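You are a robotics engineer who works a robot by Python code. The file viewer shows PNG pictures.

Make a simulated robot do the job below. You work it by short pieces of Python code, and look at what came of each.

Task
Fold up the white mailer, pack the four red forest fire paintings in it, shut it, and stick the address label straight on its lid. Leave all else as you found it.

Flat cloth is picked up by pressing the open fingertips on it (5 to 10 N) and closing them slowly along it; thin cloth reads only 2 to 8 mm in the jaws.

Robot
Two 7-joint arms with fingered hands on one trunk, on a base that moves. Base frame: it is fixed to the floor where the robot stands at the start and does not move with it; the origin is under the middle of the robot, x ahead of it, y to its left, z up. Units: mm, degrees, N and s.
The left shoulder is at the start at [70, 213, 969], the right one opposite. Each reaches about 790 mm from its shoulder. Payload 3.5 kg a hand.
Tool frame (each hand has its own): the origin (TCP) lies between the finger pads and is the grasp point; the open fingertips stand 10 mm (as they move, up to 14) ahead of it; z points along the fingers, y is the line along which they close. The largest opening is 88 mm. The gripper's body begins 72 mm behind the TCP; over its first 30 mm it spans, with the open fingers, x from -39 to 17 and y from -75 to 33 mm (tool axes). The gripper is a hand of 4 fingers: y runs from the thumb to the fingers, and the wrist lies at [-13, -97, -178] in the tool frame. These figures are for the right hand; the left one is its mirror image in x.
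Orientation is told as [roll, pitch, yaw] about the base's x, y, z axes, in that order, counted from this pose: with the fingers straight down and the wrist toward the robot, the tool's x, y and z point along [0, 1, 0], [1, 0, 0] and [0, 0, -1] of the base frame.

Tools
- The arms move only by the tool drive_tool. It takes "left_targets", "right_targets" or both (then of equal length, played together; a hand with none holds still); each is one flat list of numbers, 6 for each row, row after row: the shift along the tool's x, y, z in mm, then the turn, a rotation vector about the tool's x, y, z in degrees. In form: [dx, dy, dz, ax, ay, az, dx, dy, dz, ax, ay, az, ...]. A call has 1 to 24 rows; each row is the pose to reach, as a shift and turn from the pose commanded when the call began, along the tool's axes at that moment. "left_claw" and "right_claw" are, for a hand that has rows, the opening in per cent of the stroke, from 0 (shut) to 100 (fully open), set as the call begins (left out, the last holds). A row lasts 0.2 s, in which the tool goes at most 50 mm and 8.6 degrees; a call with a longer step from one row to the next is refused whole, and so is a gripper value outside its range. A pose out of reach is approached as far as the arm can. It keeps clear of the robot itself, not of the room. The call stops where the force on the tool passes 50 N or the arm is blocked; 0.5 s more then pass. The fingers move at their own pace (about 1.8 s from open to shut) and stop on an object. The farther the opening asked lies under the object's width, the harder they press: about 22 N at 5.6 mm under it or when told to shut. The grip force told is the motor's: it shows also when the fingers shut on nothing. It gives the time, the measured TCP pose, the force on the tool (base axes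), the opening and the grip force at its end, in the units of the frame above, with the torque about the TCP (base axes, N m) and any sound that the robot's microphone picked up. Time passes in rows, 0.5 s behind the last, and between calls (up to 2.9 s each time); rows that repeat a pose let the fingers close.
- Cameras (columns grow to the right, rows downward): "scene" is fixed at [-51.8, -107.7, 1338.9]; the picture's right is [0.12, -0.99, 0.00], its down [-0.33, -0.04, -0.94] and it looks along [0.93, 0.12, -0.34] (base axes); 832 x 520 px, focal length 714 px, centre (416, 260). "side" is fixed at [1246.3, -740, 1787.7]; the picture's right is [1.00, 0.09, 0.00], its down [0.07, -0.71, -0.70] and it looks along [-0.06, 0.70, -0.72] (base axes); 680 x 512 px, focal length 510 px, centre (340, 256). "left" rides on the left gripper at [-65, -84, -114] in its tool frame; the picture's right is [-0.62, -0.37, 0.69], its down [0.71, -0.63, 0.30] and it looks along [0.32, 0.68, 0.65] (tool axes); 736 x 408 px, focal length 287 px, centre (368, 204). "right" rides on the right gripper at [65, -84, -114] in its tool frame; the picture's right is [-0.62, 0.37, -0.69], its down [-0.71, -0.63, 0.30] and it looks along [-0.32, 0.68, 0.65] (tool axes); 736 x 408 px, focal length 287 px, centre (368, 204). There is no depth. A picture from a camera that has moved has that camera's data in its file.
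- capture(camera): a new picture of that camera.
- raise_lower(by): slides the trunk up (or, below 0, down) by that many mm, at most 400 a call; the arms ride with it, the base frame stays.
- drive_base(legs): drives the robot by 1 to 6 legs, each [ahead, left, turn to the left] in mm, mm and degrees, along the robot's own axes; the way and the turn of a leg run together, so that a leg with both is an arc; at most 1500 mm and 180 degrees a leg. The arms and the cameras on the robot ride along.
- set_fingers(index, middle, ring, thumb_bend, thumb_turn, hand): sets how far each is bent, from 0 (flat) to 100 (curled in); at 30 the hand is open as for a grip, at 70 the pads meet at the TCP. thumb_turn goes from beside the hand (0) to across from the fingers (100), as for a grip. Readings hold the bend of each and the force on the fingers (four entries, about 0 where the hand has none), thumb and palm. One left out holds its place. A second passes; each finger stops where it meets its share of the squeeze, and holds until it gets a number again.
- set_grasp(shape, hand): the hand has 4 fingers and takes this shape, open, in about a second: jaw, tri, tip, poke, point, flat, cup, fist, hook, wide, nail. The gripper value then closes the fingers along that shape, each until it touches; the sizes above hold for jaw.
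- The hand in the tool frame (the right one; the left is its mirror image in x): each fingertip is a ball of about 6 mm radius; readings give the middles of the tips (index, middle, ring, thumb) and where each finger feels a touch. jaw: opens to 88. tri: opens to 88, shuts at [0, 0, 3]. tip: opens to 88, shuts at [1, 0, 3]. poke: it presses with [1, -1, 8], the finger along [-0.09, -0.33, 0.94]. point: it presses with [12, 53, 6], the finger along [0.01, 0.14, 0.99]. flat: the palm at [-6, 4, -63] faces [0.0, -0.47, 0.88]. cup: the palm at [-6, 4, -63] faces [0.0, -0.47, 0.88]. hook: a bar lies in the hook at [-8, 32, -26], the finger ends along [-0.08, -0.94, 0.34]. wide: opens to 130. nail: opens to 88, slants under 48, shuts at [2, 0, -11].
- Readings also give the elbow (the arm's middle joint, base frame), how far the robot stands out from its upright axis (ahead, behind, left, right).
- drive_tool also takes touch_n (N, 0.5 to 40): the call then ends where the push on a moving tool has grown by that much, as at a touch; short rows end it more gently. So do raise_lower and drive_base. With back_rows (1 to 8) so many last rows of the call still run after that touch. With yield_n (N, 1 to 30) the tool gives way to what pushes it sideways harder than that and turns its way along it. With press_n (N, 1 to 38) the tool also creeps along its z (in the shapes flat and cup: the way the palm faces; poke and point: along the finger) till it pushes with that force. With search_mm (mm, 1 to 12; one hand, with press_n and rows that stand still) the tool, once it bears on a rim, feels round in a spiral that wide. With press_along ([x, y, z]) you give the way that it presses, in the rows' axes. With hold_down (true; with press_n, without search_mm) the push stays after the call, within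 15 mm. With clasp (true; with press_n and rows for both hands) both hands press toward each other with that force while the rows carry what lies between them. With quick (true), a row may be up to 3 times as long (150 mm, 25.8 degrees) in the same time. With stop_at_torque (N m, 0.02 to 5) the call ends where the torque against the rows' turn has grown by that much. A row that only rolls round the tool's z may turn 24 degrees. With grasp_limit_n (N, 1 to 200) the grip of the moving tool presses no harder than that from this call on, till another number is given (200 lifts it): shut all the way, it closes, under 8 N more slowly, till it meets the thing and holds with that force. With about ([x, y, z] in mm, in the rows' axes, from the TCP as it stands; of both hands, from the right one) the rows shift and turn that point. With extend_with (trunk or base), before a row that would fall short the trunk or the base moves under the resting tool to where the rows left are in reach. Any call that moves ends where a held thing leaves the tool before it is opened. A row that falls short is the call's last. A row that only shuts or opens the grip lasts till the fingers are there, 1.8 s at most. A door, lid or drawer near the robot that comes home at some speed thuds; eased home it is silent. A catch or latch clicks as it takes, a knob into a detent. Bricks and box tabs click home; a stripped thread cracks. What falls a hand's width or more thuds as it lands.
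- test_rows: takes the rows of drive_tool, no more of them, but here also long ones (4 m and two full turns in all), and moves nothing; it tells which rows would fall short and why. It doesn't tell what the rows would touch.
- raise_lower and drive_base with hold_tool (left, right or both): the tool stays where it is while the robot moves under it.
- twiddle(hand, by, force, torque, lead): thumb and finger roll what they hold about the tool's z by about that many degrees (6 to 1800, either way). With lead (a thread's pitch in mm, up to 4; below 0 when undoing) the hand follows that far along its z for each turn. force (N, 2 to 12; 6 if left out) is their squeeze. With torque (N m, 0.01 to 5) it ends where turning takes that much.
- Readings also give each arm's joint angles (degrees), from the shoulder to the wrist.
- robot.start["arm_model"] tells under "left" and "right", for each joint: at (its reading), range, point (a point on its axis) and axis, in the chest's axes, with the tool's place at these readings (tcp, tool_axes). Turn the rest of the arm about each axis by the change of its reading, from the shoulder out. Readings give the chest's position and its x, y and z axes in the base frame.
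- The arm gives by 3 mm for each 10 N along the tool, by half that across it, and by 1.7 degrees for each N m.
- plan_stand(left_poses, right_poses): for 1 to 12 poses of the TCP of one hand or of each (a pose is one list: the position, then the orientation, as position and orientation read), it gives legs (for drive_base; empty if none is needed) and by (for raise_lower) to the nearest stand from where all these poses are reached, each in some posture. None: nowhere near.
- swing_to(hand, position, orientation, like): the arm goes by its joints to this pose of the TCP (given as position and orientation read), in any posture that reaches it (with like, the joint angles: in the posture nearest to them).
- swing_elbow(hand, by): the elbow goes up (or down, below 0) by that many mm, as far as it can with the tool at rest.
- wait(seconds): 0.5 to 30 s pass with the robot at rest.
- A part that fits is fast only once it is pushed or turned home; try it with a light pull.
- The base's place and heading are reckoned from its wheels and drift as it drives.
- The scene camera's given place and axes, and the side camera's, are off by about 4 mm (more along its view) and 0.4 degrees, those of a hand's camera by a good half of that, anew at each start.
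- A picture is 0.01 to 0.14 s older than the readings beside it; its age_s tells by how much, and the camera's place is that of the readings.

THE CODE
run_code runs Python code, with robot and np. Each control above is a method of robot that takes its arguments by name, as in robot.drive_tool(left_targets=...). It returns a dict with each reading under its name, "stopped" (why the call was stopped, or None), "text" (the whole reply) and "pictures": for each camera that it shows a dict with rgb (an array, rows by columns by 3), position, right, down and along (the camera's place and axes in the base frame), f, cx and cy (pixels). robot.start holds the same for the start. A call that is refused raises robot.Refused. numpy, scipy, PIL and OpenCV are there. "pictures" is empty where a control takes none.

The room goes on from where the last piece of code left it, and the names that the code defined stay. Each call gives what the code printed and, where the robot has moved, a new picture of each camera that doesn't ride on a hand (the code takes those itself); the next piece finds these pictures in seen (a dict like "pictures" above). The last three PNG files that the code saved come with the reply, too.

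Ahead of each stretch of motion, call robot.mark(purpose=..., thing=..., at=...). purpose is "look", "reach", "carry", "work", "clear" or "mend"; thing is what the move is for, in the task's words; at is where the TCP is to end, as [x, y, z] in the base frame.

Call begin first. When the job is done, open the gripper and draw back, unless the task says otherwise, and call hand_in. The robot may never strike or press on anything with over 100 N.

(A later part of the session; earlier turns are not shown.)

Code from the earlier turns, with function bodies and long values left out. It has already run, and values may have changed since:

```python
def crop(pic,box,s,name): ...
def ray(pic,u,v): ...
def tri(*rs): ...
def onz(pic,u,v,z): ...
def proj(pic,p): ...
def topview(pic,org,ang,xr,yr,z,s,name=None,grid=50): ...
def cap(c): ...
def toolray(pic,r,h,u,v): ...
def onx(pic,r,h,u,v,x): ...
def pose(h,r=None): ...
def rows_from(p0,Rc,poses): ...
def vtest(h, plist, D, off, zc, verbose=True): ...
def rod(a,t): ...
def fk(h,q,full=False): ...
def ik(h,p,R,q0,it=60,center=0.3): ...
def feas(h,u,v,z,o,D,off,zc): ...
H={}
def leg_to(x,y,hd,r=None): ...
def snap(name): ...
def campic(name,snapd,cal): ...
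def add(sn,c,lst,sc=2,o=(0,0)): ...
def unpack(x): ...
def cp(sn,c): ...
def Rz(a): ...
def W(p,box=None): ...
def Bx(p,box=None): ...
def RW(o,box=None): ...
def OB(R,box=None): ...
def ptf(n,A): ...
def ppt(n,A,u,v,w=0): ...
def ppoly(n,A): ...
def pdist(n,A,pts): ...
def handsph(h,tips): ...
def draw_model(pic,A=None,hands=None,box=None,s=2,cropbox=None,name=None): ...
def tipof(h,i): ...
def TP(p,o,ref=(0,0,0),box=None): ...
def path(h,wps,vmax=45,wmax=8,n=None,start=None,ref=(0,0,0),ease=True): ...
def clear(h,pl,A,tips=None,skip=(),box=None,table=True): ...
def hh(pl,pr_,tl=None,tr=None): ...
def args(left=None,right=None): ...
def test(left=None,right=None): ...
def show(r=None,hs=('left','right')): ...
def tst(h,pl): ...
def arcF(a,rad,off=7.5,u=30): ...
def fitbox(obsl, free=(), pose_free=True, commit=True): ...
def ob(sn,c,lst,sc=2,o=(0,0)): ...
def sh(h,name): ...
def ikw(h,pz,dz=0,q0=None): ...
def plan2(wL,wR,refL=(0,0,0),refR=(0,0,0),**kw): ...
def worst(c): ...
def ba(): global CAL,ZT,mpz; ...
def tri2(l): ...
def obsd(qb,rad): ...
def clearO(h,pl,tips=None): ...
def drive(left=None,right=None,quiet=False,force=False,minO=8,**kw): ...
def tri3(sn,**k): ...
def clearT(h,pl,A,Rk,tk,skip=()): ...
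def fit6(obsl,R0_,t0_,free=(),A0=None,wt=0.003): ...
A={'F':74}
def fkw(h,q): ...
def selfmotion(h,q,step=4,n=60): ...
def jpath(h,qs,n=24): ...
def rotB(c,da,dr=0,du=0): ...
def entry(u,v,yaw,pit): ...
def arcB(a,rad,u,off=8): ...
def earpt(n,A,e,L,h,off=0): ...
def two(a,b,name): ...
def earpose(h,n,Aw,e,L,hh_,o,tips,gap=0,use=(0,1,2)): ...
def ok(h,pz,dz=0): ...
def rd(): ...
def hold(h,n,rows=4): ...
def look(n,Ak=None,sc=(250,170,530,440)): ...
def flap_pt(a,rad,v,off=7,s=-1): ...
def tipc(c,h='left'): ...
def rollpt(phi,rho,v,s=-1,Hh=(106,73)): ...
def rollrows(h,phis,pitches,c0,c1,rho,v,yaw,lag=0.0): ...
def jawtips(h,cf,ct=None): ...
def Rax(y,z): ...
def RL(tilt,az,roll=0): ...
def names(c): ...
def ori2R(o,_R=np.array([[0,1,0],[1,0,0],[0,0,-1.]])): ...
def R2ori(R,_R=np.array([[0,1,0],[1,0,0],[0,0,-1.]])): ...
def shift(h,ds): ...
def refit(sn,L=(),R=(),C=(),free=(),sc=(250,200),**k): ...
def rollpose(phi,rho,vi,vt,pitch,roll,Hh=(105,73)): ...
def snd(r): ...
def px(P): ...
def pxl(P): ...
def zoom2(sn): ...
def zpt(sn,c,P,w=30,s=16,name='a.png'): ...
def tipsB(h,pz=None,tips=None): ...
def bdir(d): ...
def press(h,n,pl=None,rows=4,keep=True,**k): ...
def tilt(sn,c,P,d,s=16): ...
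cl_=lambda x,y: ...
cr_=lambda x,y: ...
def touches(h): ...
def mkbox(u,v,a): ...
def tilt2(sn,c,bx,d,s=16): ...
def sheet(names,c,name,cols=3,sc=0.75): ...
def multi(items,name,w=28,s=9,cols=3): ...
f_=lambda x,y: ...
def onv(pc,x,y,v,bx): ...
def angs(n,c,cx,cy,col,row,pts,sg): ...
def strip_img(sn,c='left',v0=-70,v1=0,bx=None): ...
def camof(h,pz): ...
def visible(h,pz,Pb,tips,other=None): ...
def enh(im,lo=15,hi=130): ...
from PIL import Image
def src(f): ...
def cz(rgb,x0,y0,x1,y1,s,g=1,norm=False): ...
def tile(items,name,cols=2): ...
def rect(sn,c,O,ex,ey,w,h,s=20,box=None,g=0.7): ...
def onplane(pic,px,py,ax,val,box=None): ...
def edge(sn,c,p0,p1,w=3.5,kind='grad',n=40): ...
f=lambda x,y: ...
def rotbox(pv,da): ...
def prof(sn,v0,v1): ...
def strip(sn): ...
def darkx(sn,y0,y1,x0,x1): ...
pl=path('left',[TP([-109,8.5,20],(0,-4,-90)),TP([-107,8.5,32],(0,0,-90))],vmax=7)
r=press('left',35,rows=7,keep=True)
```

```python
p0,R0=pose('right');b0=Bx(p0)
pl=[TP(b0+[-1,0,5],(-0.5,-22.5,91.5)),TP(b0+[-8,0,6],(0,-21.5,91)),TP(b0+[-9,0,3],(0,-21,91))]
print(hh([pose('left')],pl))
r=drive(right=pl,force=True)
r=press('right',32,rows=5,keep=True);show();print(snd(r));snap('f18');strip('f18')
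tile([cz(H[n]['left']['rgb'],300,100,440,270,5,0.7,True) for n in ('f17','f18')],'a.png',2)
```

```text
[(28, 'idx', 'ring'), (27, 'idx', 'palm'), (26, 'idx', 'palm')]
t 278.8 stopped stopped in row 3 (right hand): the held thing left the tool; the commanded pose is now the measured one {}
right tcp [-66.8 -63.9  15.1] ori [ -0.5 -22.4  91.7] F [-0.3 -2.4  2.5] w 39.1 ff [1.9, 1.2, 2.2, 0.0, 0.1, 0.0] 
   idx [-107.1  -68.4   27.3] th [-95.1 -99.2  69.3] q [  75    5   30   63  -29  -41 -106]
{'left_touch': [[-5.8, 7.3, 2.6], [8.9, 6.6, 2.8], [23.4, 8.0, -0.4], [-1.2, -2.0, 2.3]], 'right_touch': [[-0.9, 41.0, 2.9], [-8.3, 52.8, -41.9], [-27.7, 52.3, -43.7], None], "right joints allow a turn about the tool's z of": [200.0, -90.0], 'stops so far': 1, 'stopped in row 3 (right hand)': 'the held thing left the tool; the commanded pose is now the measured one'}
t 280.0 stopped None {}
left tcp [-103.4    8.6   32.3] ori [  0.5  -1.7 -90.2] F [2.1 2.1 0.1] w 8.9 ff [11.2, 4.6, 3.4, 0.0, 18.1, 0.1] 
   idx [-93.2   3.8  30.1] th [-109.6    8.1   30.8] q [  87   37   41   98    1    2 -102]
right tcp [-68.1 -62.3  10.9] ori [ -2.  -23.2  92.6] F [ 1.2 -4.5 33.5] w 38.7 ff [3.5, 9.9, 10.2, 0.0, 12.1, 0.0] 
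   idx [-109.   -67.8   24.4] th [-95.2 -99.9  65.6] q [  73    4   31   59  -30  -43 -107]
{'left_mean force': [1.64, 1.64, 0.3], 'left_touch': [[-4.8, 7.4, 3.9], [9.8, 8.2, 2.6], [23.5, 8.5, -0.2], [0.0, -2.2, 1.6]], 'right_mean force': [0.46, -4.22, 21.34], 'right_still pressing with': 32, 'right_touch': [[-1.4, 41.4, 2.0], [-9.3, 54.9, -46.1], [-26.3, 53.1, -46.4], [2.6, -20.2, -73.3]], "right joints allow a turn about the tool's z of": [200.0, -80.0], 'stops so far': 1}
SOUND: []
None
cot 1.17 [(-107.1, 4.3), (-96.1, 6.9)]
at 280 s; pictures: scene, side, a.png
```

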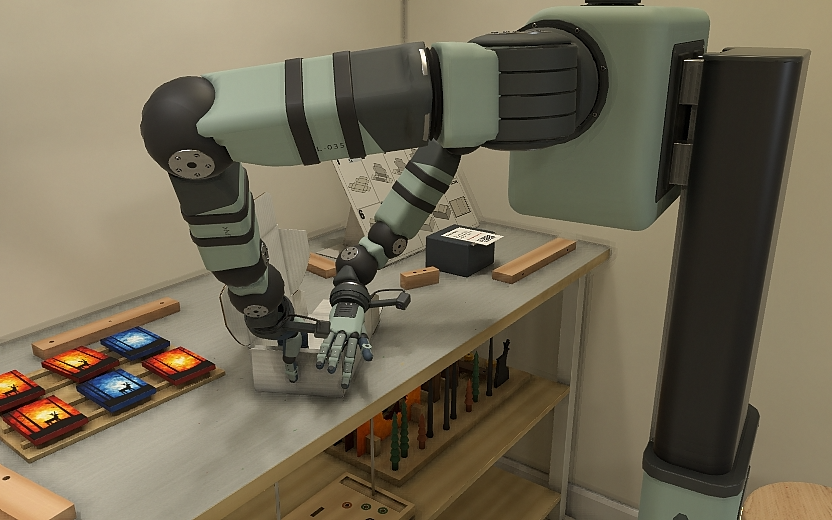

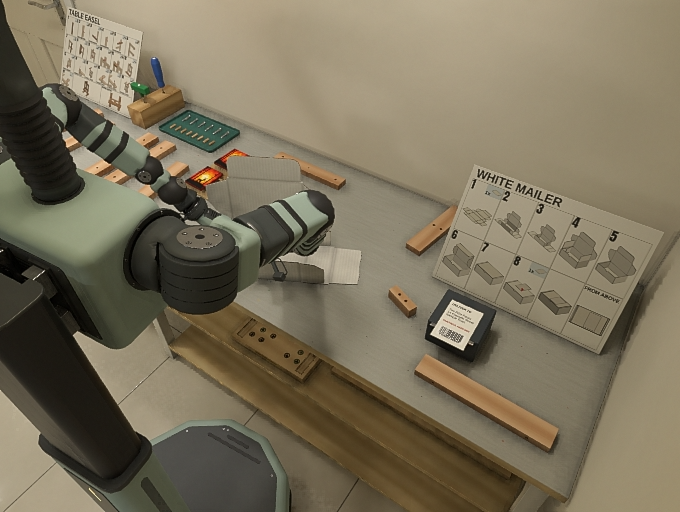

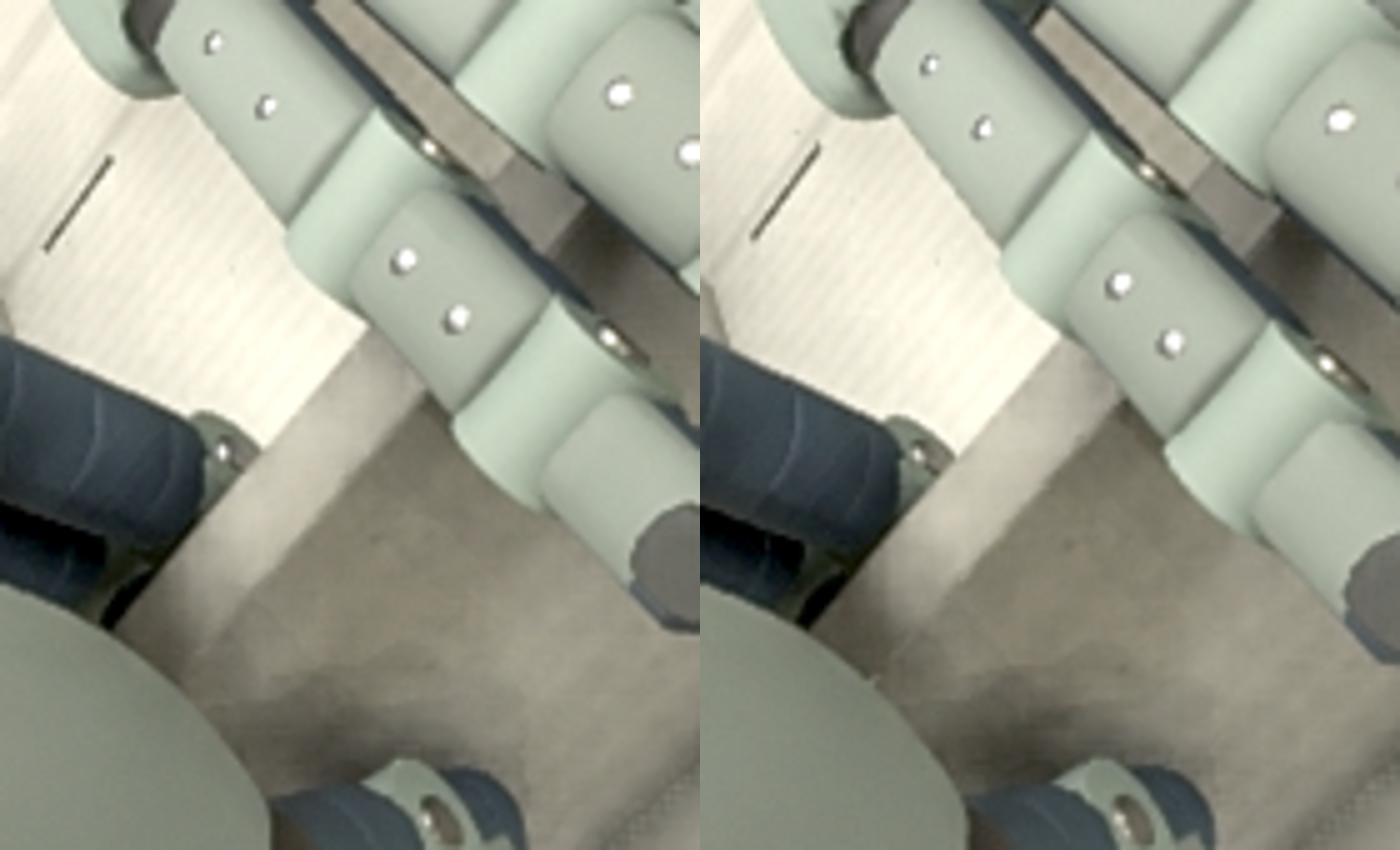

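```python
r=press('left',35,rows=7,keep=True);show();print(snd(r));print(r['left_fingertips']);snap('f19');strip('f19')
tile([cz(H[n]['left']['rgb'],300,100,440,270,5,0.7,True) for n in ('f18','f19')],'a.png',2)
```

```text
t 281.7 stopped None {}
left tcp [-102.4    7.6   25.5] ori [  0.9  -2.5 -90.1] F [-7.1  0.7 30.1] w 10.4 ff [11.8, 4.8, 2.5, 0.1, 27.1, 0.1] 
   idx [-93.2   2.8  23.6] th [-109.3    8.5   23.3] q [  86   36   40   96   -1    2 -102]
right tcp [-68.3 -62.4  10.8] ori [ -2.1 -23.2  93. ] F [ 1.9 -1.6 31.7] w 39.0 ff [2.3, 10.3, 11.0, 0.1, 13.8, 0.0] 
   idx [-109.4  -67.8   24. ] th [ -94.3 -100.4   64.9] q [  72    4   31   58  -30  -44 -107]
{'left_mean force': [-6.4, 0.4, 24.21], 'left_still pressing with': 35, 'left_touch': [[-5.3, 6.3, 2.7], [9.0, 6.1, 0.8], [24.5, 7.1, -0.6], [0.5, -3.4, 1.4]], 'right_mean force': [1.98, -2.89, 30.75], 'right_still pressing with': 32, 'right_touch': [[-1.1, 40.7, 2.0], [-8.3, 53.5, -45.8], [-27.4, 52.3, -45.7], [1.0, -19.8, -74.5]], "left joints allow a turn about the tool's z of": [140.0, -90.0], 'stops so far': 1}
SOUND: []
None
[[-4.8, 9.1, 2.2], [9.0, 9.9, 1.4], [23.2, 10.8, -0.9], [0.9, -7.0, 1.9]]
cot 1.33 [(-106.9, 3.9), (-95.6, 5.7), (-93.4, 1.6)]
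at 282 s; pictures: scene, side, a.png
```

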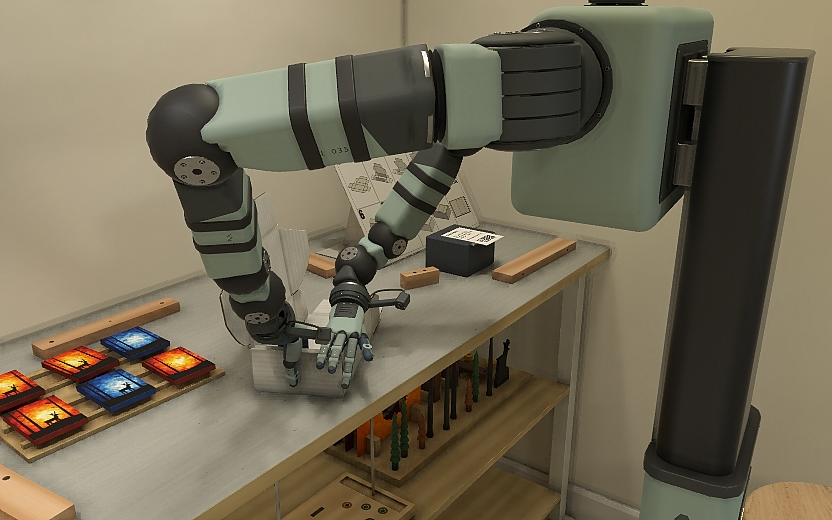

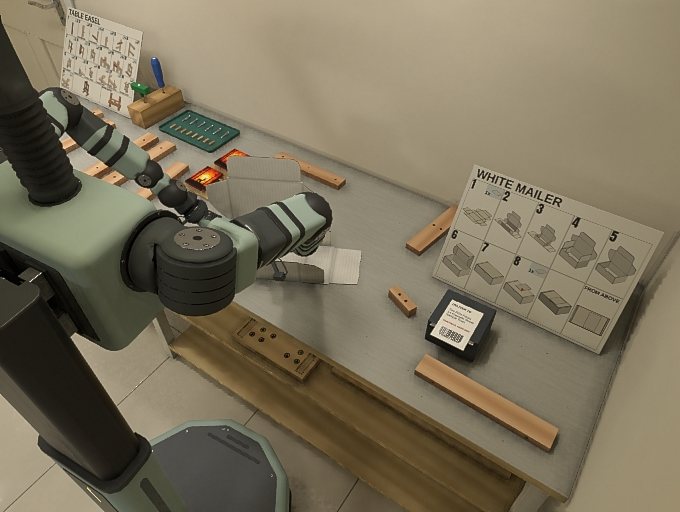

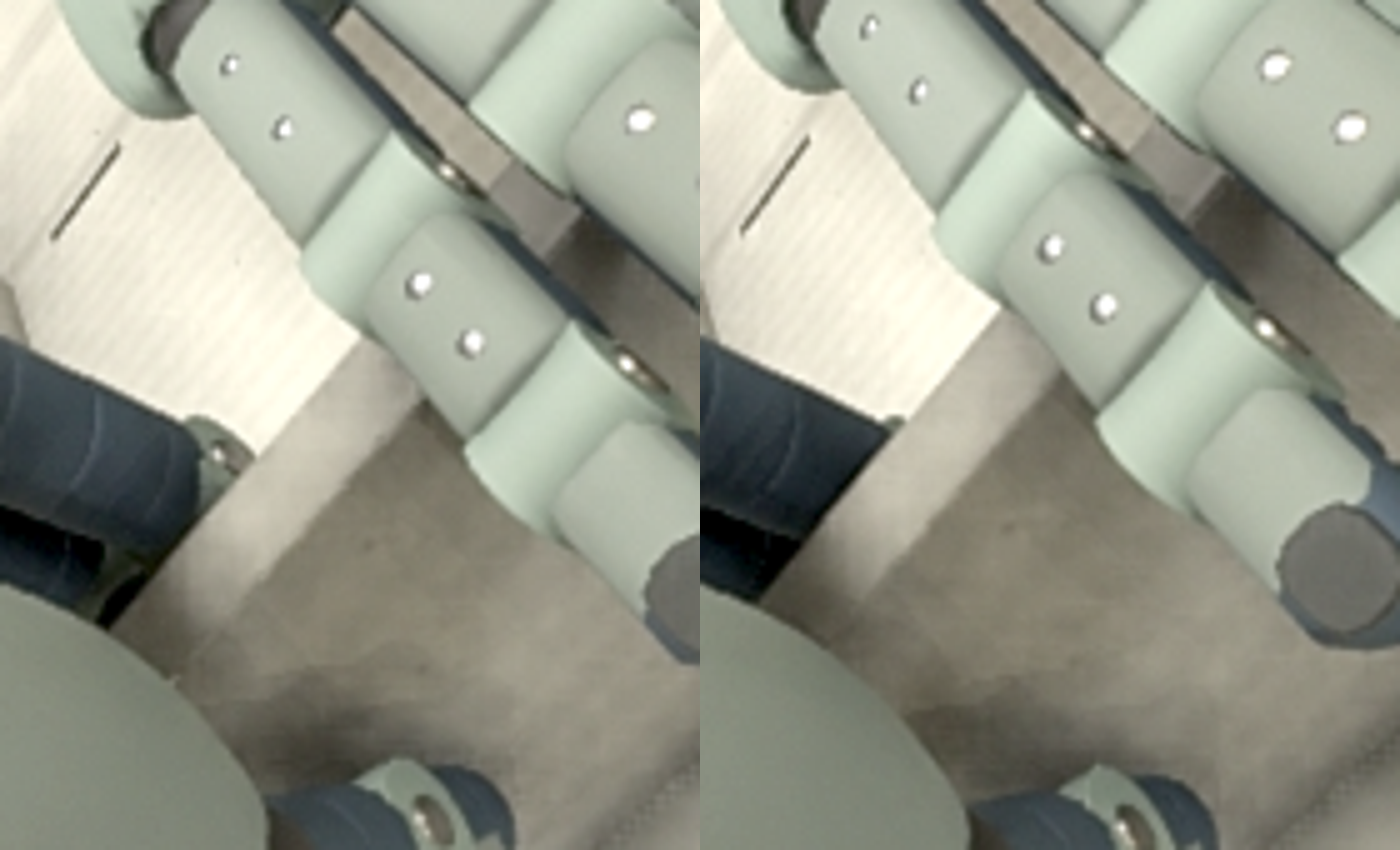

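```python
r=drive(left=shift('left',[(0,0,4),(0.5,0,8),(0.5,0,9),(0.5,0,9)]),left_claw=23,force=True);print(snd(r));show(hs=('right',));print(r['left_fingertips']);snap('f20');strip('f20')
```

```text
t 283.7 stopped None {}
left tcp [-103.6    9.9   18.5] ori [  0.5  -1.8 -90. ] F [-0.1  0.6 -0.2] w 20.7 ff [0.1, 0.0, 0.1, 0.1, 0.0, 0.0] 
   idx [-87.8   5.9  15.4] th [-120.7   10.    15.9] q [  85   36   40   96    0    2 -102]
{'right_still pressing with': 32, 'right_touch': [[-0.6, 42.4, 1.9], [-9.6, 54.5, -45.6], [-25.8, 52.9, -45.8], [3.2, -20.2, -74.6]], "left joints allow a turn about the tool's z of": [140.0, -90.0], 'stops so far': 1}
SOUND: []
None
t 283.7 stopped None {}
right tcp [-68.2 -62.1  10.7] ori [ -2.  -23.2  93.1] F [ 1.2 -5.5 32.7] w 39.3 ff [2.4, 9.7, 10.5, 0.1, 19.6, 0.1] 
   idx [-109.3  -67.6   23.9] th [ -94.1 -100.1   64.9] q [  73    4   31   59  -30  -43 -107]
{'right_still pressing with': 32, 'right_touch': [[-0.6, 42.4, 1.9], [-9.6, 54.5, -45.6], [-25.8, 52.9, -45.8], [3.2, -20.2, -74.6]], "left joints allow a turn about the tool's z of": [140.0, -90.0], 'stops so far': 1}
[[-4.0, 15.7, 3.5], [9.7, 15.7, 2.9], [23.9, 16.0, -0.2], [0.1, -17.2, 2.0]]
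cot 1.45 [(-108.1, 3.8), (-96.4, 6.7)]
at 284 s; pictures: scene, side
```

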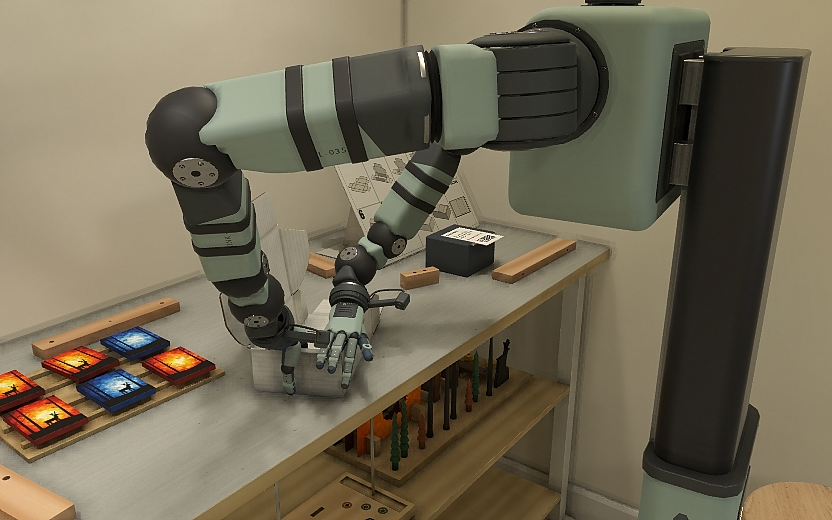

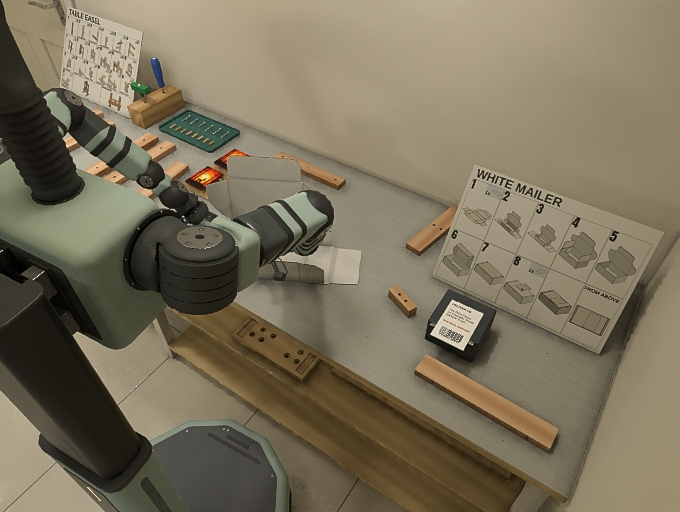

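```python
r=press('right',7,rows=6,keep=True);show();print(snd(r));print(r['left_fingertips']);snap('f21');strip('f21')
```

```text
t 285.1 stopped stopped in row 5 (right hand): the held thing left the tool; the commanded pose is now the measured one {}
left tcp [-104.7    9.7   18.6] ori [  0.4  -1.7 -90.1] F [-0.3 -0.2  0.5] w 20.7 ff [0.1, 0.0, 0.0, 0.0, 0.0, 0.0] 
   idx [-88.9   5.7  15.5] th [-121.8    9.9   16.1] q [  86   36   40   96    0    2 -102]
right tcp [-67.1 -63.1  13.5] ori [ -0.8 -22.9  91.9] F [-1.5 -0.9  4.2] w 39.1 ff [1.6, 0.7, 4.0, 0.0, 0.1, 0.1] 
   idx [-108.3  -67.9   26.5] th [-94.7 -99.   68.4] q [  75    5   30   62  -30  -42 -106]
{'left_mean force': [0.2, 0.19, -0.05], 'right_mean force': [-0.52, -1.65, 14.63], 'right_touch': [[-1.8, 40.8, 1.0], [-8.9, 52.4, -42.4], [-26.1, 50.2, -43.3], None], "right joints allow a turn about the tool's z of": [200.0, -90.0], 'stops so far': 1, 'stopped in row 5 (right hand)': 'the held thing left the tool; the commanded pose is now the measured one'}
SOUND: []
None
[[-4.0, 15.7, 3.5], [9.7, 15.7, 2.9], [23.9, 16.0, -0.2], [0.1, -17.2, 2.0]]
cot 1.47 [(-106.7, 3.1), (-94.5, 7.0)]
at 285 s; pictures: scene, side
```

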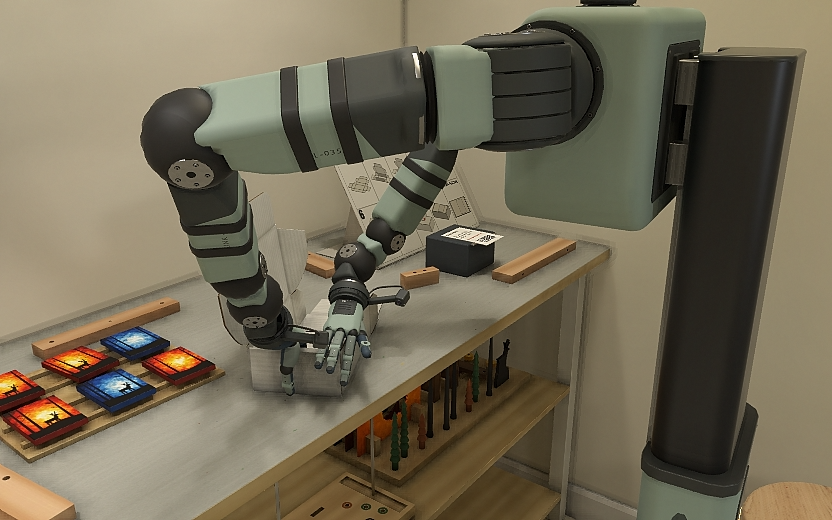

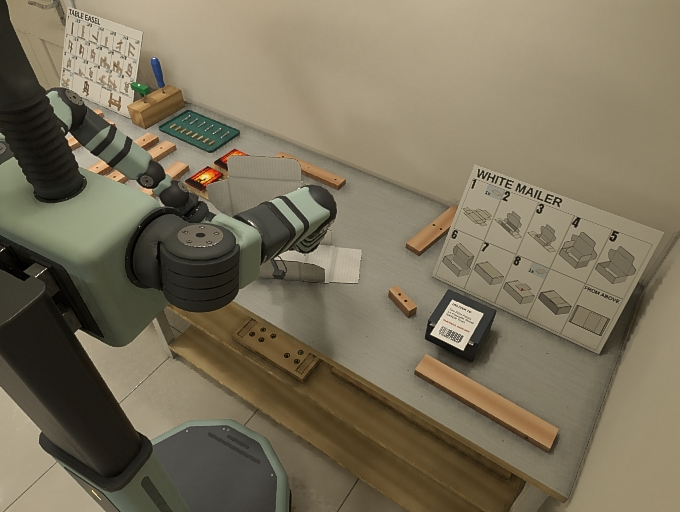

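```python
robot.mark(purpose='clear',thing='white mailer: let go of the left wall',at=[round(float(x)) for x in W([-67,-65,22])])
r=drive(right=shift('right',[(0,0,2),(0,0,4.5),(0,-0.5,7),(0,-0.5,7)]),force=True);show(hs=('left',));print(snd(r));snap('f22');strip('f22')
tile([Image.fromarray(H['f22'][c]['rgb']).resize((1472,816),Image.LANCZOS) for c in ('left','right')],'b.png',1)
```

```text
t 286.9 stopped None {}
right tcp [-68.1 -64.1  19.4] ori [ -0.8 -22.6  91.8] F [ 0.  -0.2 -0.2] w 39.9 ff [0.3, 0.0, 0.4, 0.1, 0.1, 0.1] 
   idx [-108.2  -67.5   32. ] th [-96.  -99.9  74.2] q [  76    5   30   64  -30  -40 -106]
{'left_touch': [None, [9.5, 10.5, 4.3], None, None], 'right_touch': [None, None, [-26.1, 49.9, -37.9], None], "right joints allow a turn about the tool's z of": [210.0, -90.0], 'stops so far': 1}
t 286.9 stopped None {}
left tcp [-102.7    9.6   18.3] ori [  0.4  -1.8 -90.2] F [ 0.6 -0.6  0.6] w 21.0 ff [0.2, 0.5, 0.2, 0.1, 0.0, 0.0] 
   idx [-86.9   5.6  15.2] th [-119.     9.3   15.5] q [  86   36   40   96    0    2 -102]
{'left_touch': [None, [9.5, 10.5, 4.3], None, None], 'right_touch': [None, None, [-26.1, 49.9, -37.9], None], "right joints allow a turn about the tool's z of": [210.0, -90.0], 'stops so far': 1}
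SOUND: []
None
cot 1.45 [(-108.5, 3.7), (-97.2, -1.2), (-96.0, 7.4)]
at 287 s; pictures: scene, side, b.png
```

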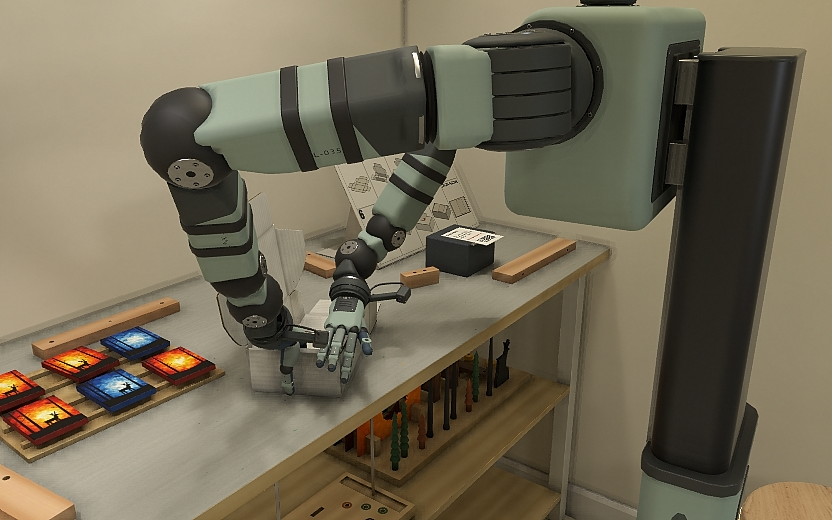

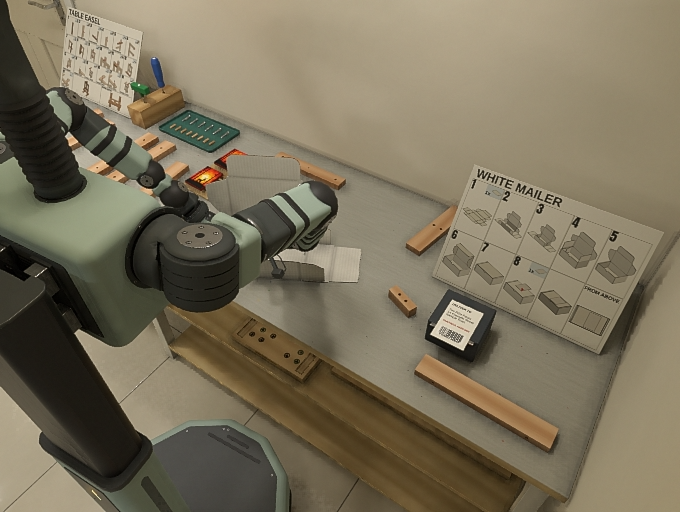

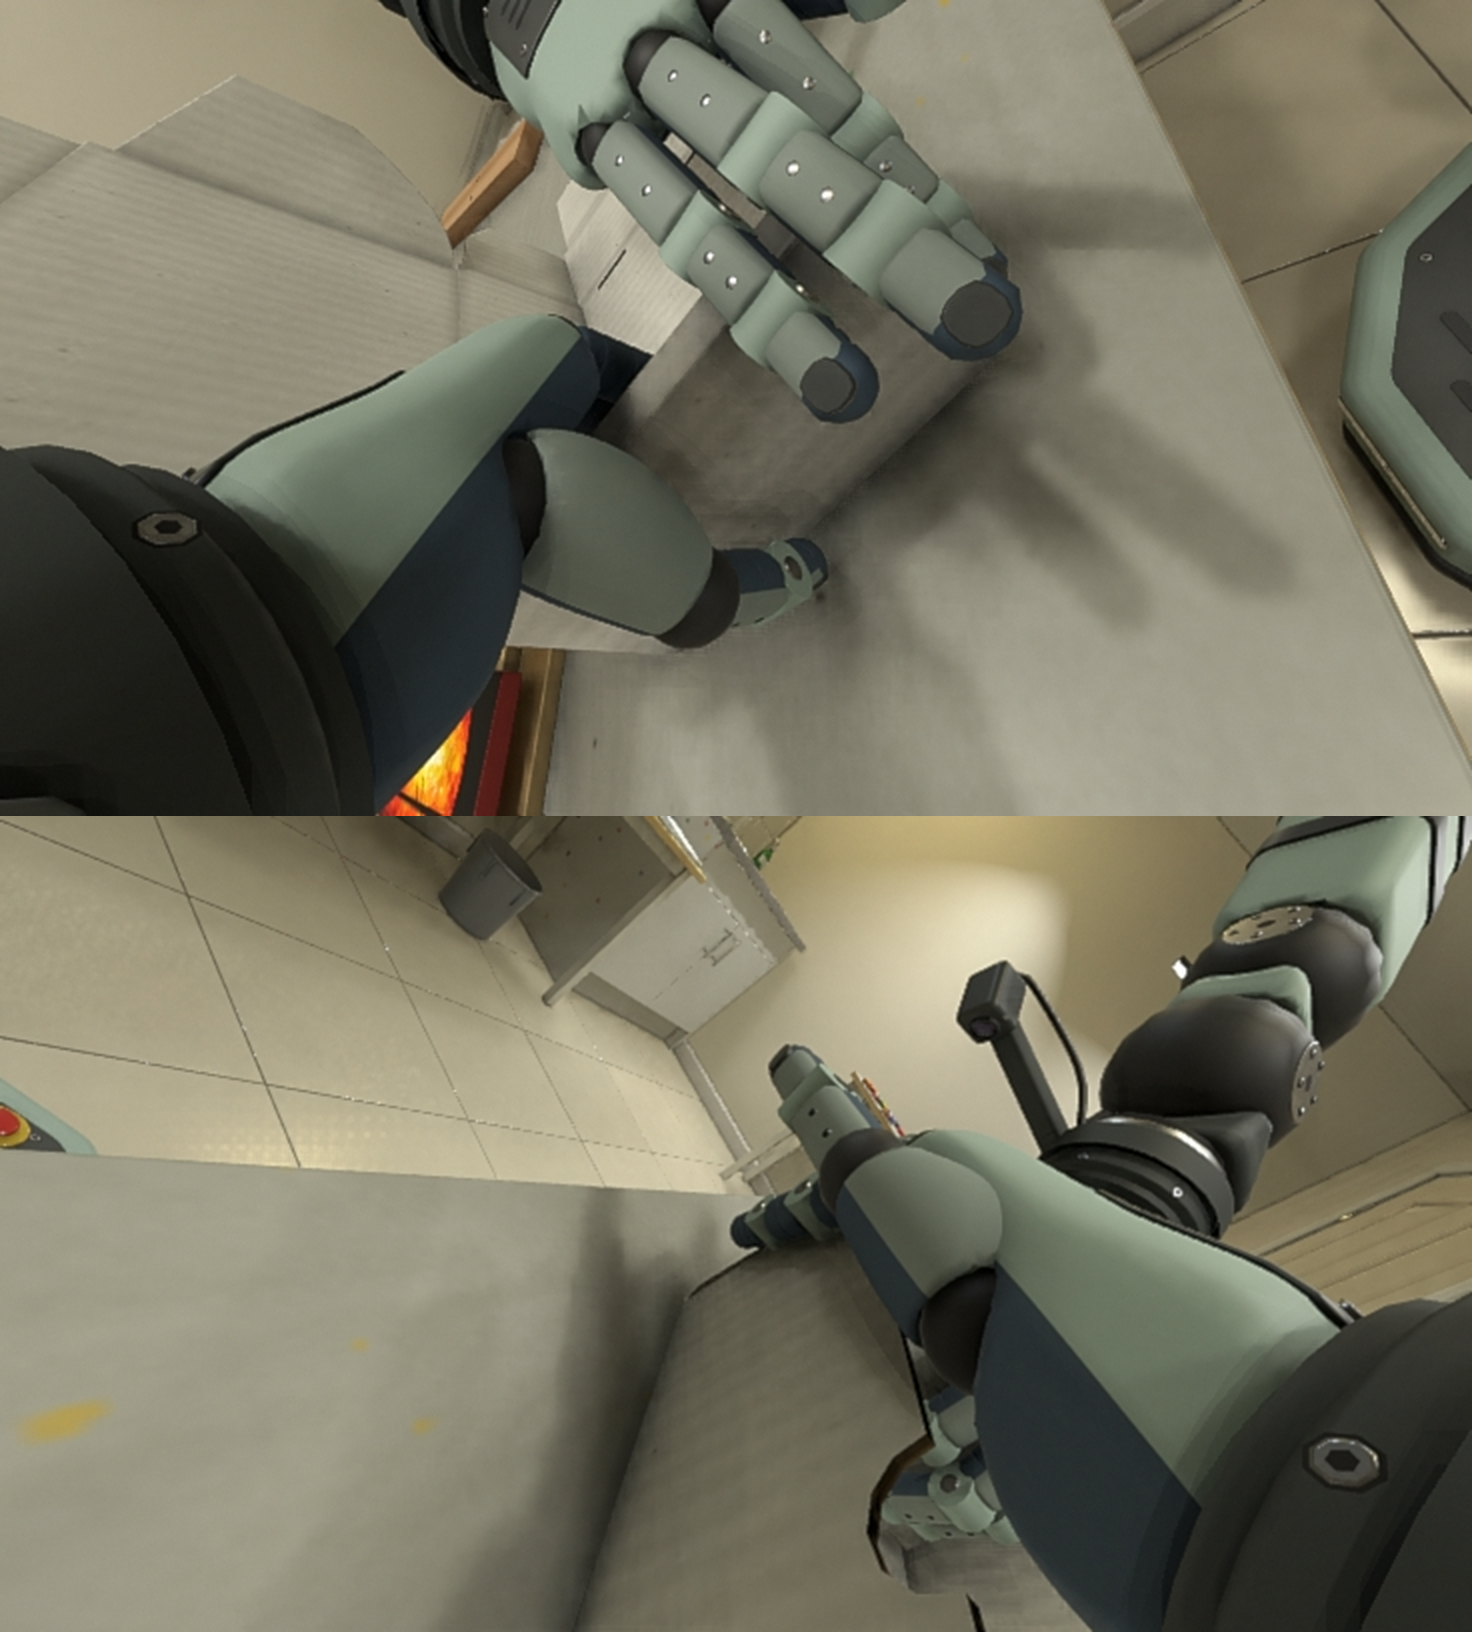

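```python
draw_model(cp('f22','scene'),A,s=8,cropbox=(205,290,375,420),name='a.png')
two(draw_model(cp('f22','left'),A,s=2),draw_model(cp('f22','right'),A,s=2),'b.png')
draw_model(cp('f22','side'),A,s=7,cropbox=(185,145,375,295),name='c.png')
```

```text
at 287 s; pictures: a.png, b.png, c.png
```

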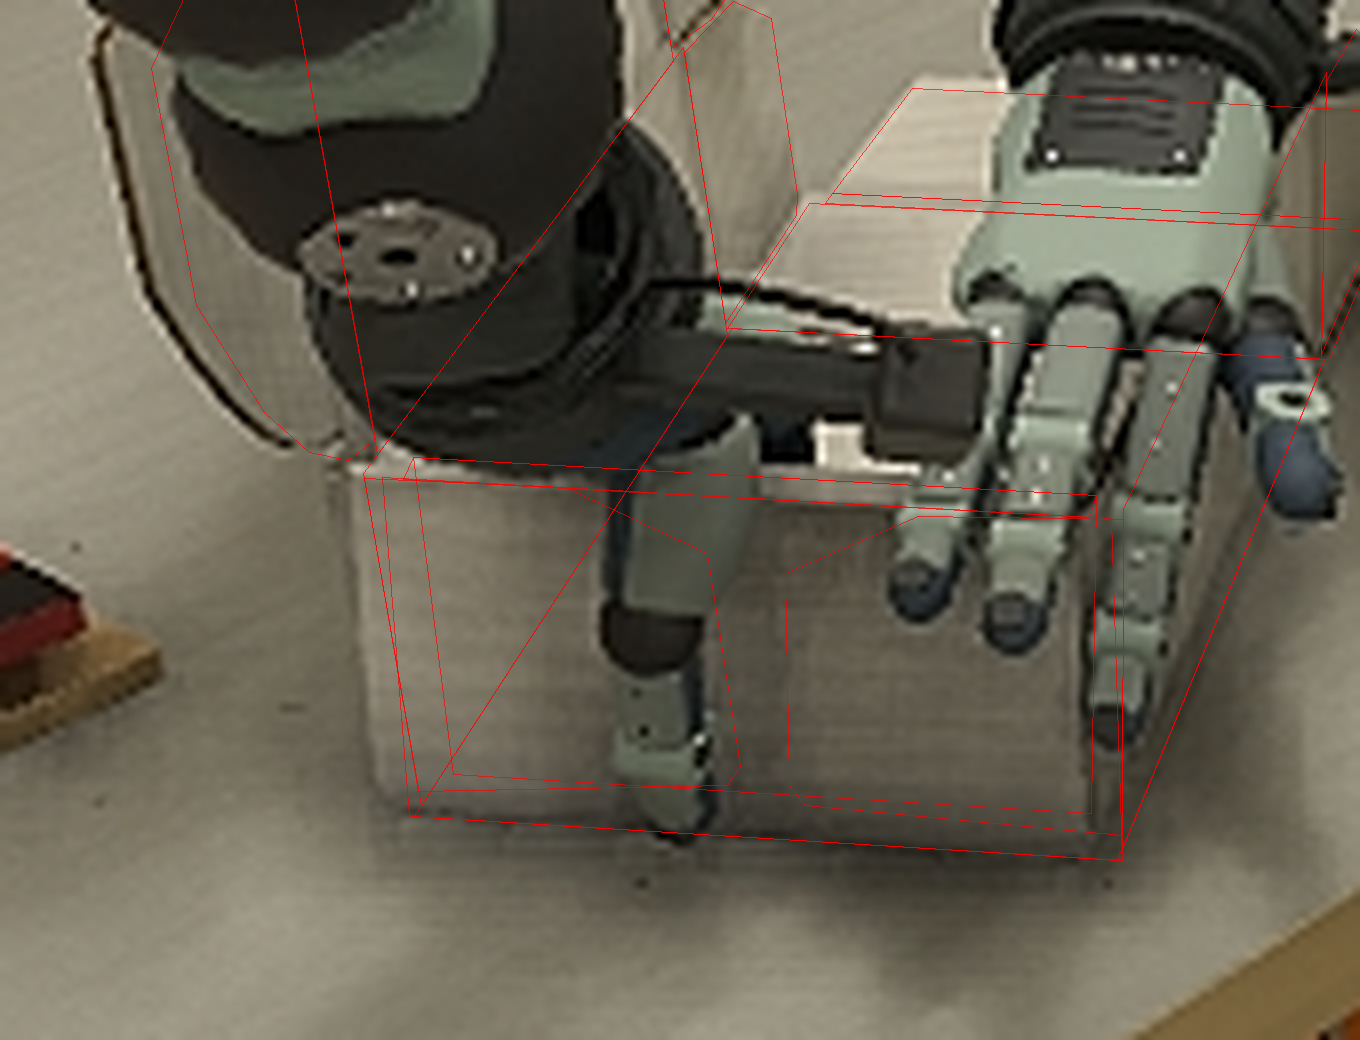

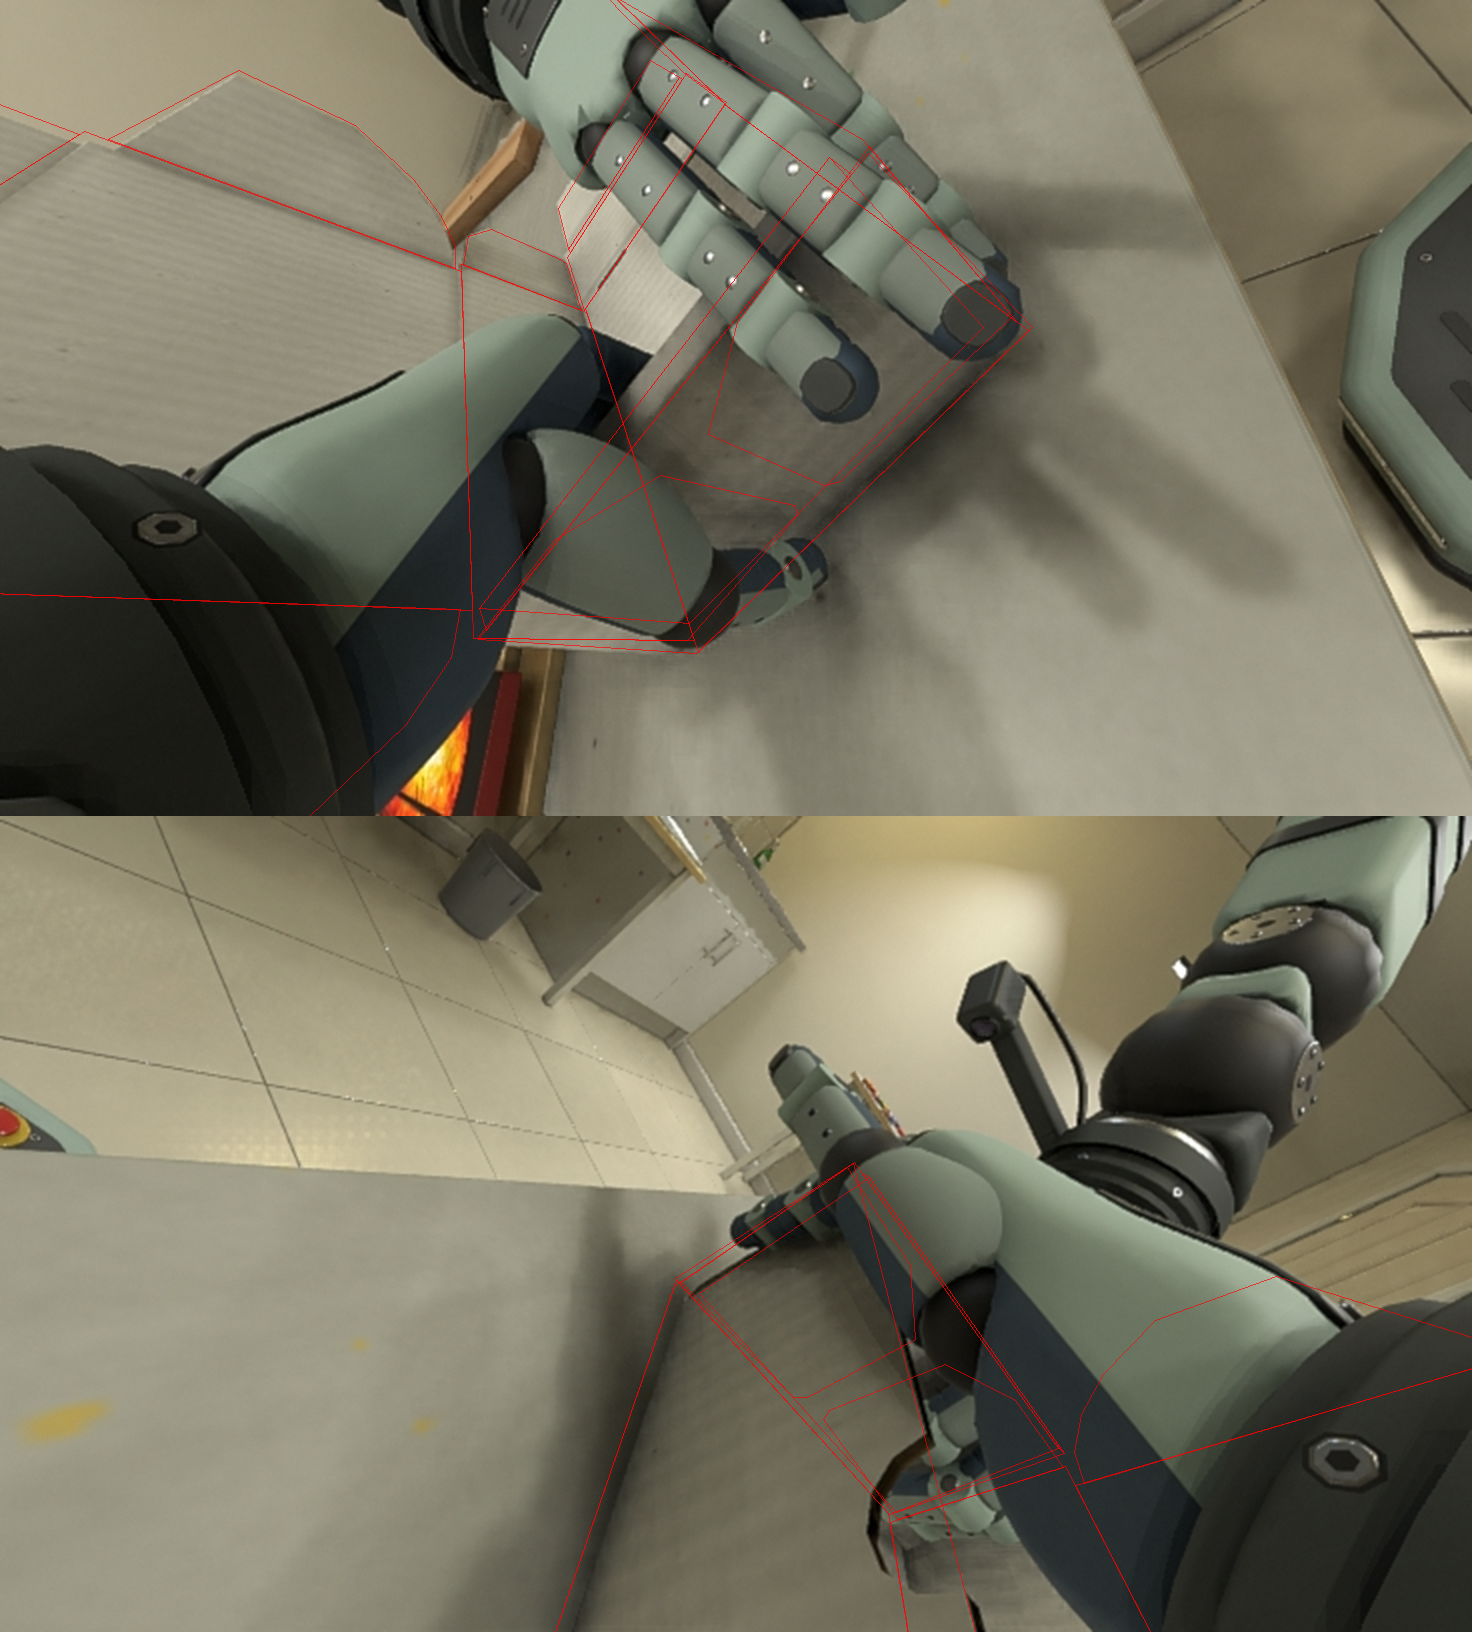

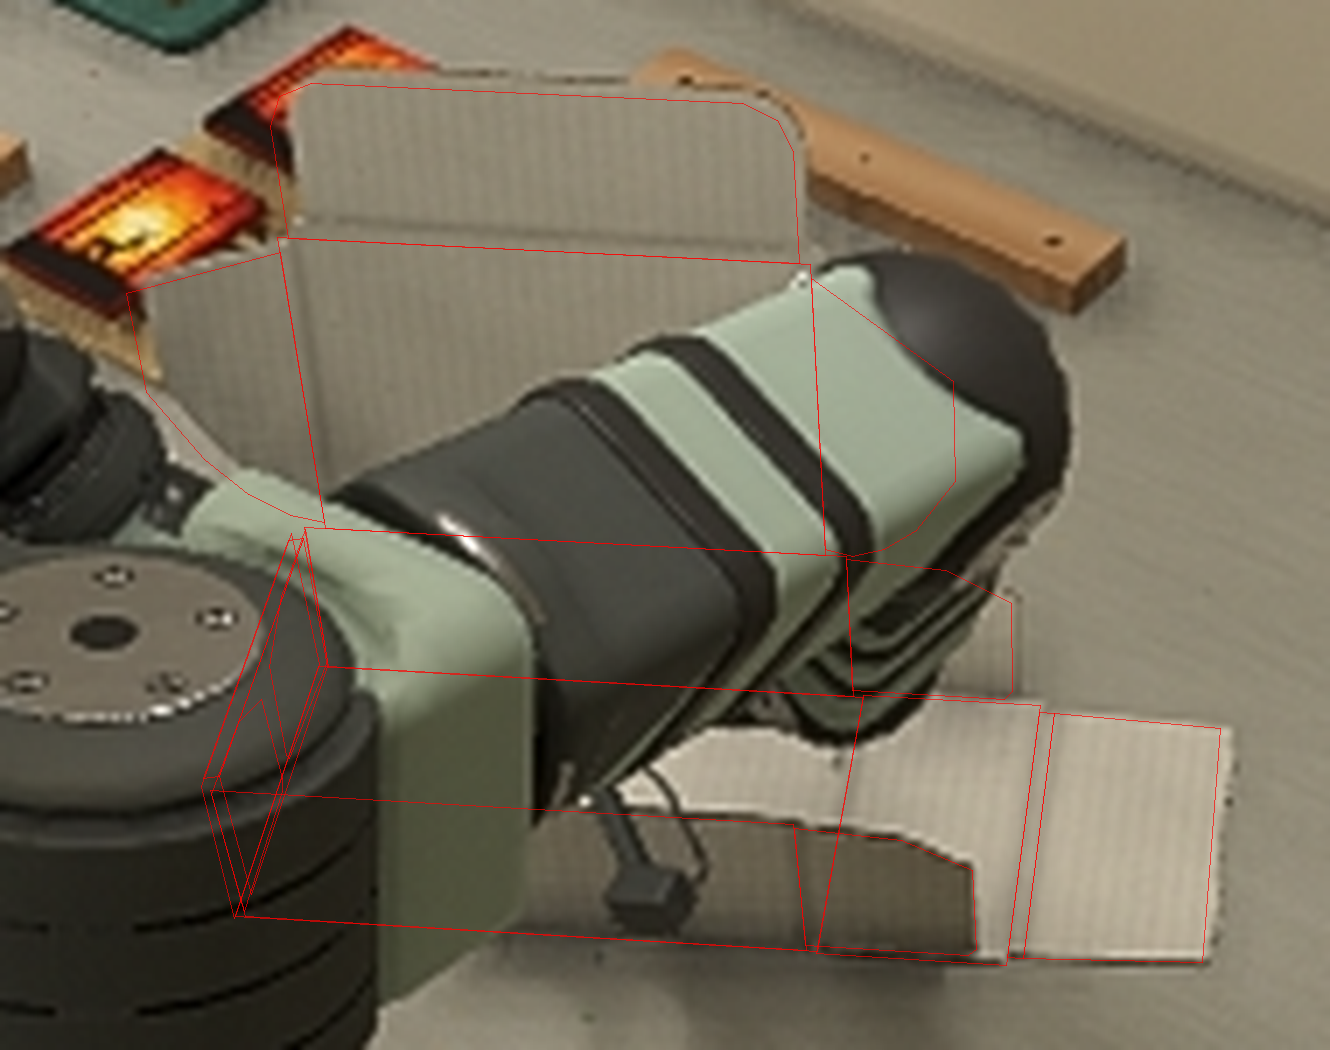

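```python
o=ob('f22','left',[('lid',97,266,88,143),('wr',158,238,236,77)],2)+ob('f22','right',[('ol',-109,-68,688,1298-816)],2)\
 +ob('f22','scene',[('ol',-179,68,349,468),('ol',-109,68,378,812),('ol',-109,-68,1088,850),('ir',250.5,61,918,80),('wl',-158,238,98,55),('wl',-158,194,145,290)],8,(205,290))\
 +ob('f22','side',[('ir',250.5,61,1232,730),('ir',250.5,-61,1212,960)],7,(185,145))
fitbox(o,free=('B',));show()
b0=Bx(pose('right')[0])
pl=[TP([-75,-69,21],(0,-21,91)),TP([-78,-68.5,18],(0,-20,91))]
print(hh([pose('left')],pl))
robot.mark(purpose='work',thing='white mailer: slide the left tabs into their slots',at=[round(float(x)) for x in W([-78,-68,14])])
r=drive(right=pl,force=True)
r=press('right',6,rows=5,keep=True);show();snap('f23');strip('f23')
```

```text
box in BOX0 [-146.9   51.7    0. ] 24.53 {'B': np.float64(83.8)} res [-0.2 -0.1  0.4  0.5  0.2 -0.1  0.4 -0.6  0.2 -1.6 -0.4  0.2  0.  -0.2 -0.1  0.2  0.4  0.3 -0.1 -0.3 -0.9  0.3]
t 286.9 stopped None {}
left tcp [-105.5    2.1   18.3] ori [  0.4  -1.8 -88.9] F [ 0.6 -0.6  0.6] w 21.0 ff [0.2, 0.5, 0.2, 0.1, 0.0, 0.0] 
   idx [-89.6  -1.6  15.2] th [-121.8    1.4   15.5] q [  86   36   40   96    0    2 -102]
right tcp [-69.3 -70.8  19.4] ori [ -0.8 -22.6  93.1] F [ 0.  -0.2 -0.2] w 39.9 ff [0.3, 0.0, 0.4, 0.1, 0.1, 0.1] 
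   idx [-109.3  -75.1   32. ] th [ -96.4 -107.3   74.2] q [  76    5   30   64  -30  -40 -106]
{'left_touch': [None, [9.5, 10.5, 4.3], None, None], 'right_touch': [None, None, [-26.1, 49.9, -37.9], None], "right joints allow a turn about the tool's z of": [210.0, -90.0], 'stops so far': 1}
[(24, 'th', 'ring'), (24, 'idx', 'palm')]
t 287.7 stopped None {}
right tcp [-77.6 -68.5  20.8] ori [ -0.2 -20.4  91.2] F [ 1.4 -0.4  3.7] w 39.9 ff [0.6, 0.0, 2.4, 0.1, 0.1, 0.0] 
   idx [-118.3  -71.6   31.8] th [-107.9 -103.7   74.7] q [  78    3   29   67  -28  -36 -105]
{'left_touch': [None, [9.2, 11.0, 3.7], None, None], 'right_touch': [[-2.9, 38.9, -10.1], None, [-26.2, 50.2, -40.8], None], "right joints allow a turn about the tool's z of": [190.0, -80.0], 'stops so far': 1}
t 289.1 stopped None {}
left tcp [-105.6    1.9   18.1] ori [  0.4  -1.7 -88.9] F [0.3 0.  0.2] w 21.3 ff [0.0, 0.4, 0.1, 0.0, 0.2, 0.1] 
   idx [-89.7  -1.8  15. ] th [-122.5    1.4   15.9] q [  86   36   40   96    0    2 -102]
right tcp [-78.1 -68.3  20.3] ori [ -0.5 -20.7  91.3] F [ 0.6 -0.9  6.2] w 39.8 ff [0.5, 0.0, 5.1, 0.1, 0.0, 0.0] 
   idx [-118.7  -71.3   31.5] th [-108.2 -103.7   74.2] q [  78    3   29   66  -28  -36 -105]
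{'left_mean force': [0.39, 0.68, 0.09], 'left_touch': [None, [9.2, 10.9, 3.7], None, None], 'right_mean force': [0.31, -1.13, 5.01], 'right_still pressing with': 6, 'right_touch': [[-3.1, 39.4, -10.0], None, [-25.6, 48.9, -40.1], None], "right joints allow a turn about the tool's z of": [190.0, -80.0], 'stops so far': 1}
cot 1.48 [(-118.8, 3.3), (-106.0, -11.5), (-95.3, 1.8), (-89.2, 2.1)]
at 289 s; pictures: scene, side
```

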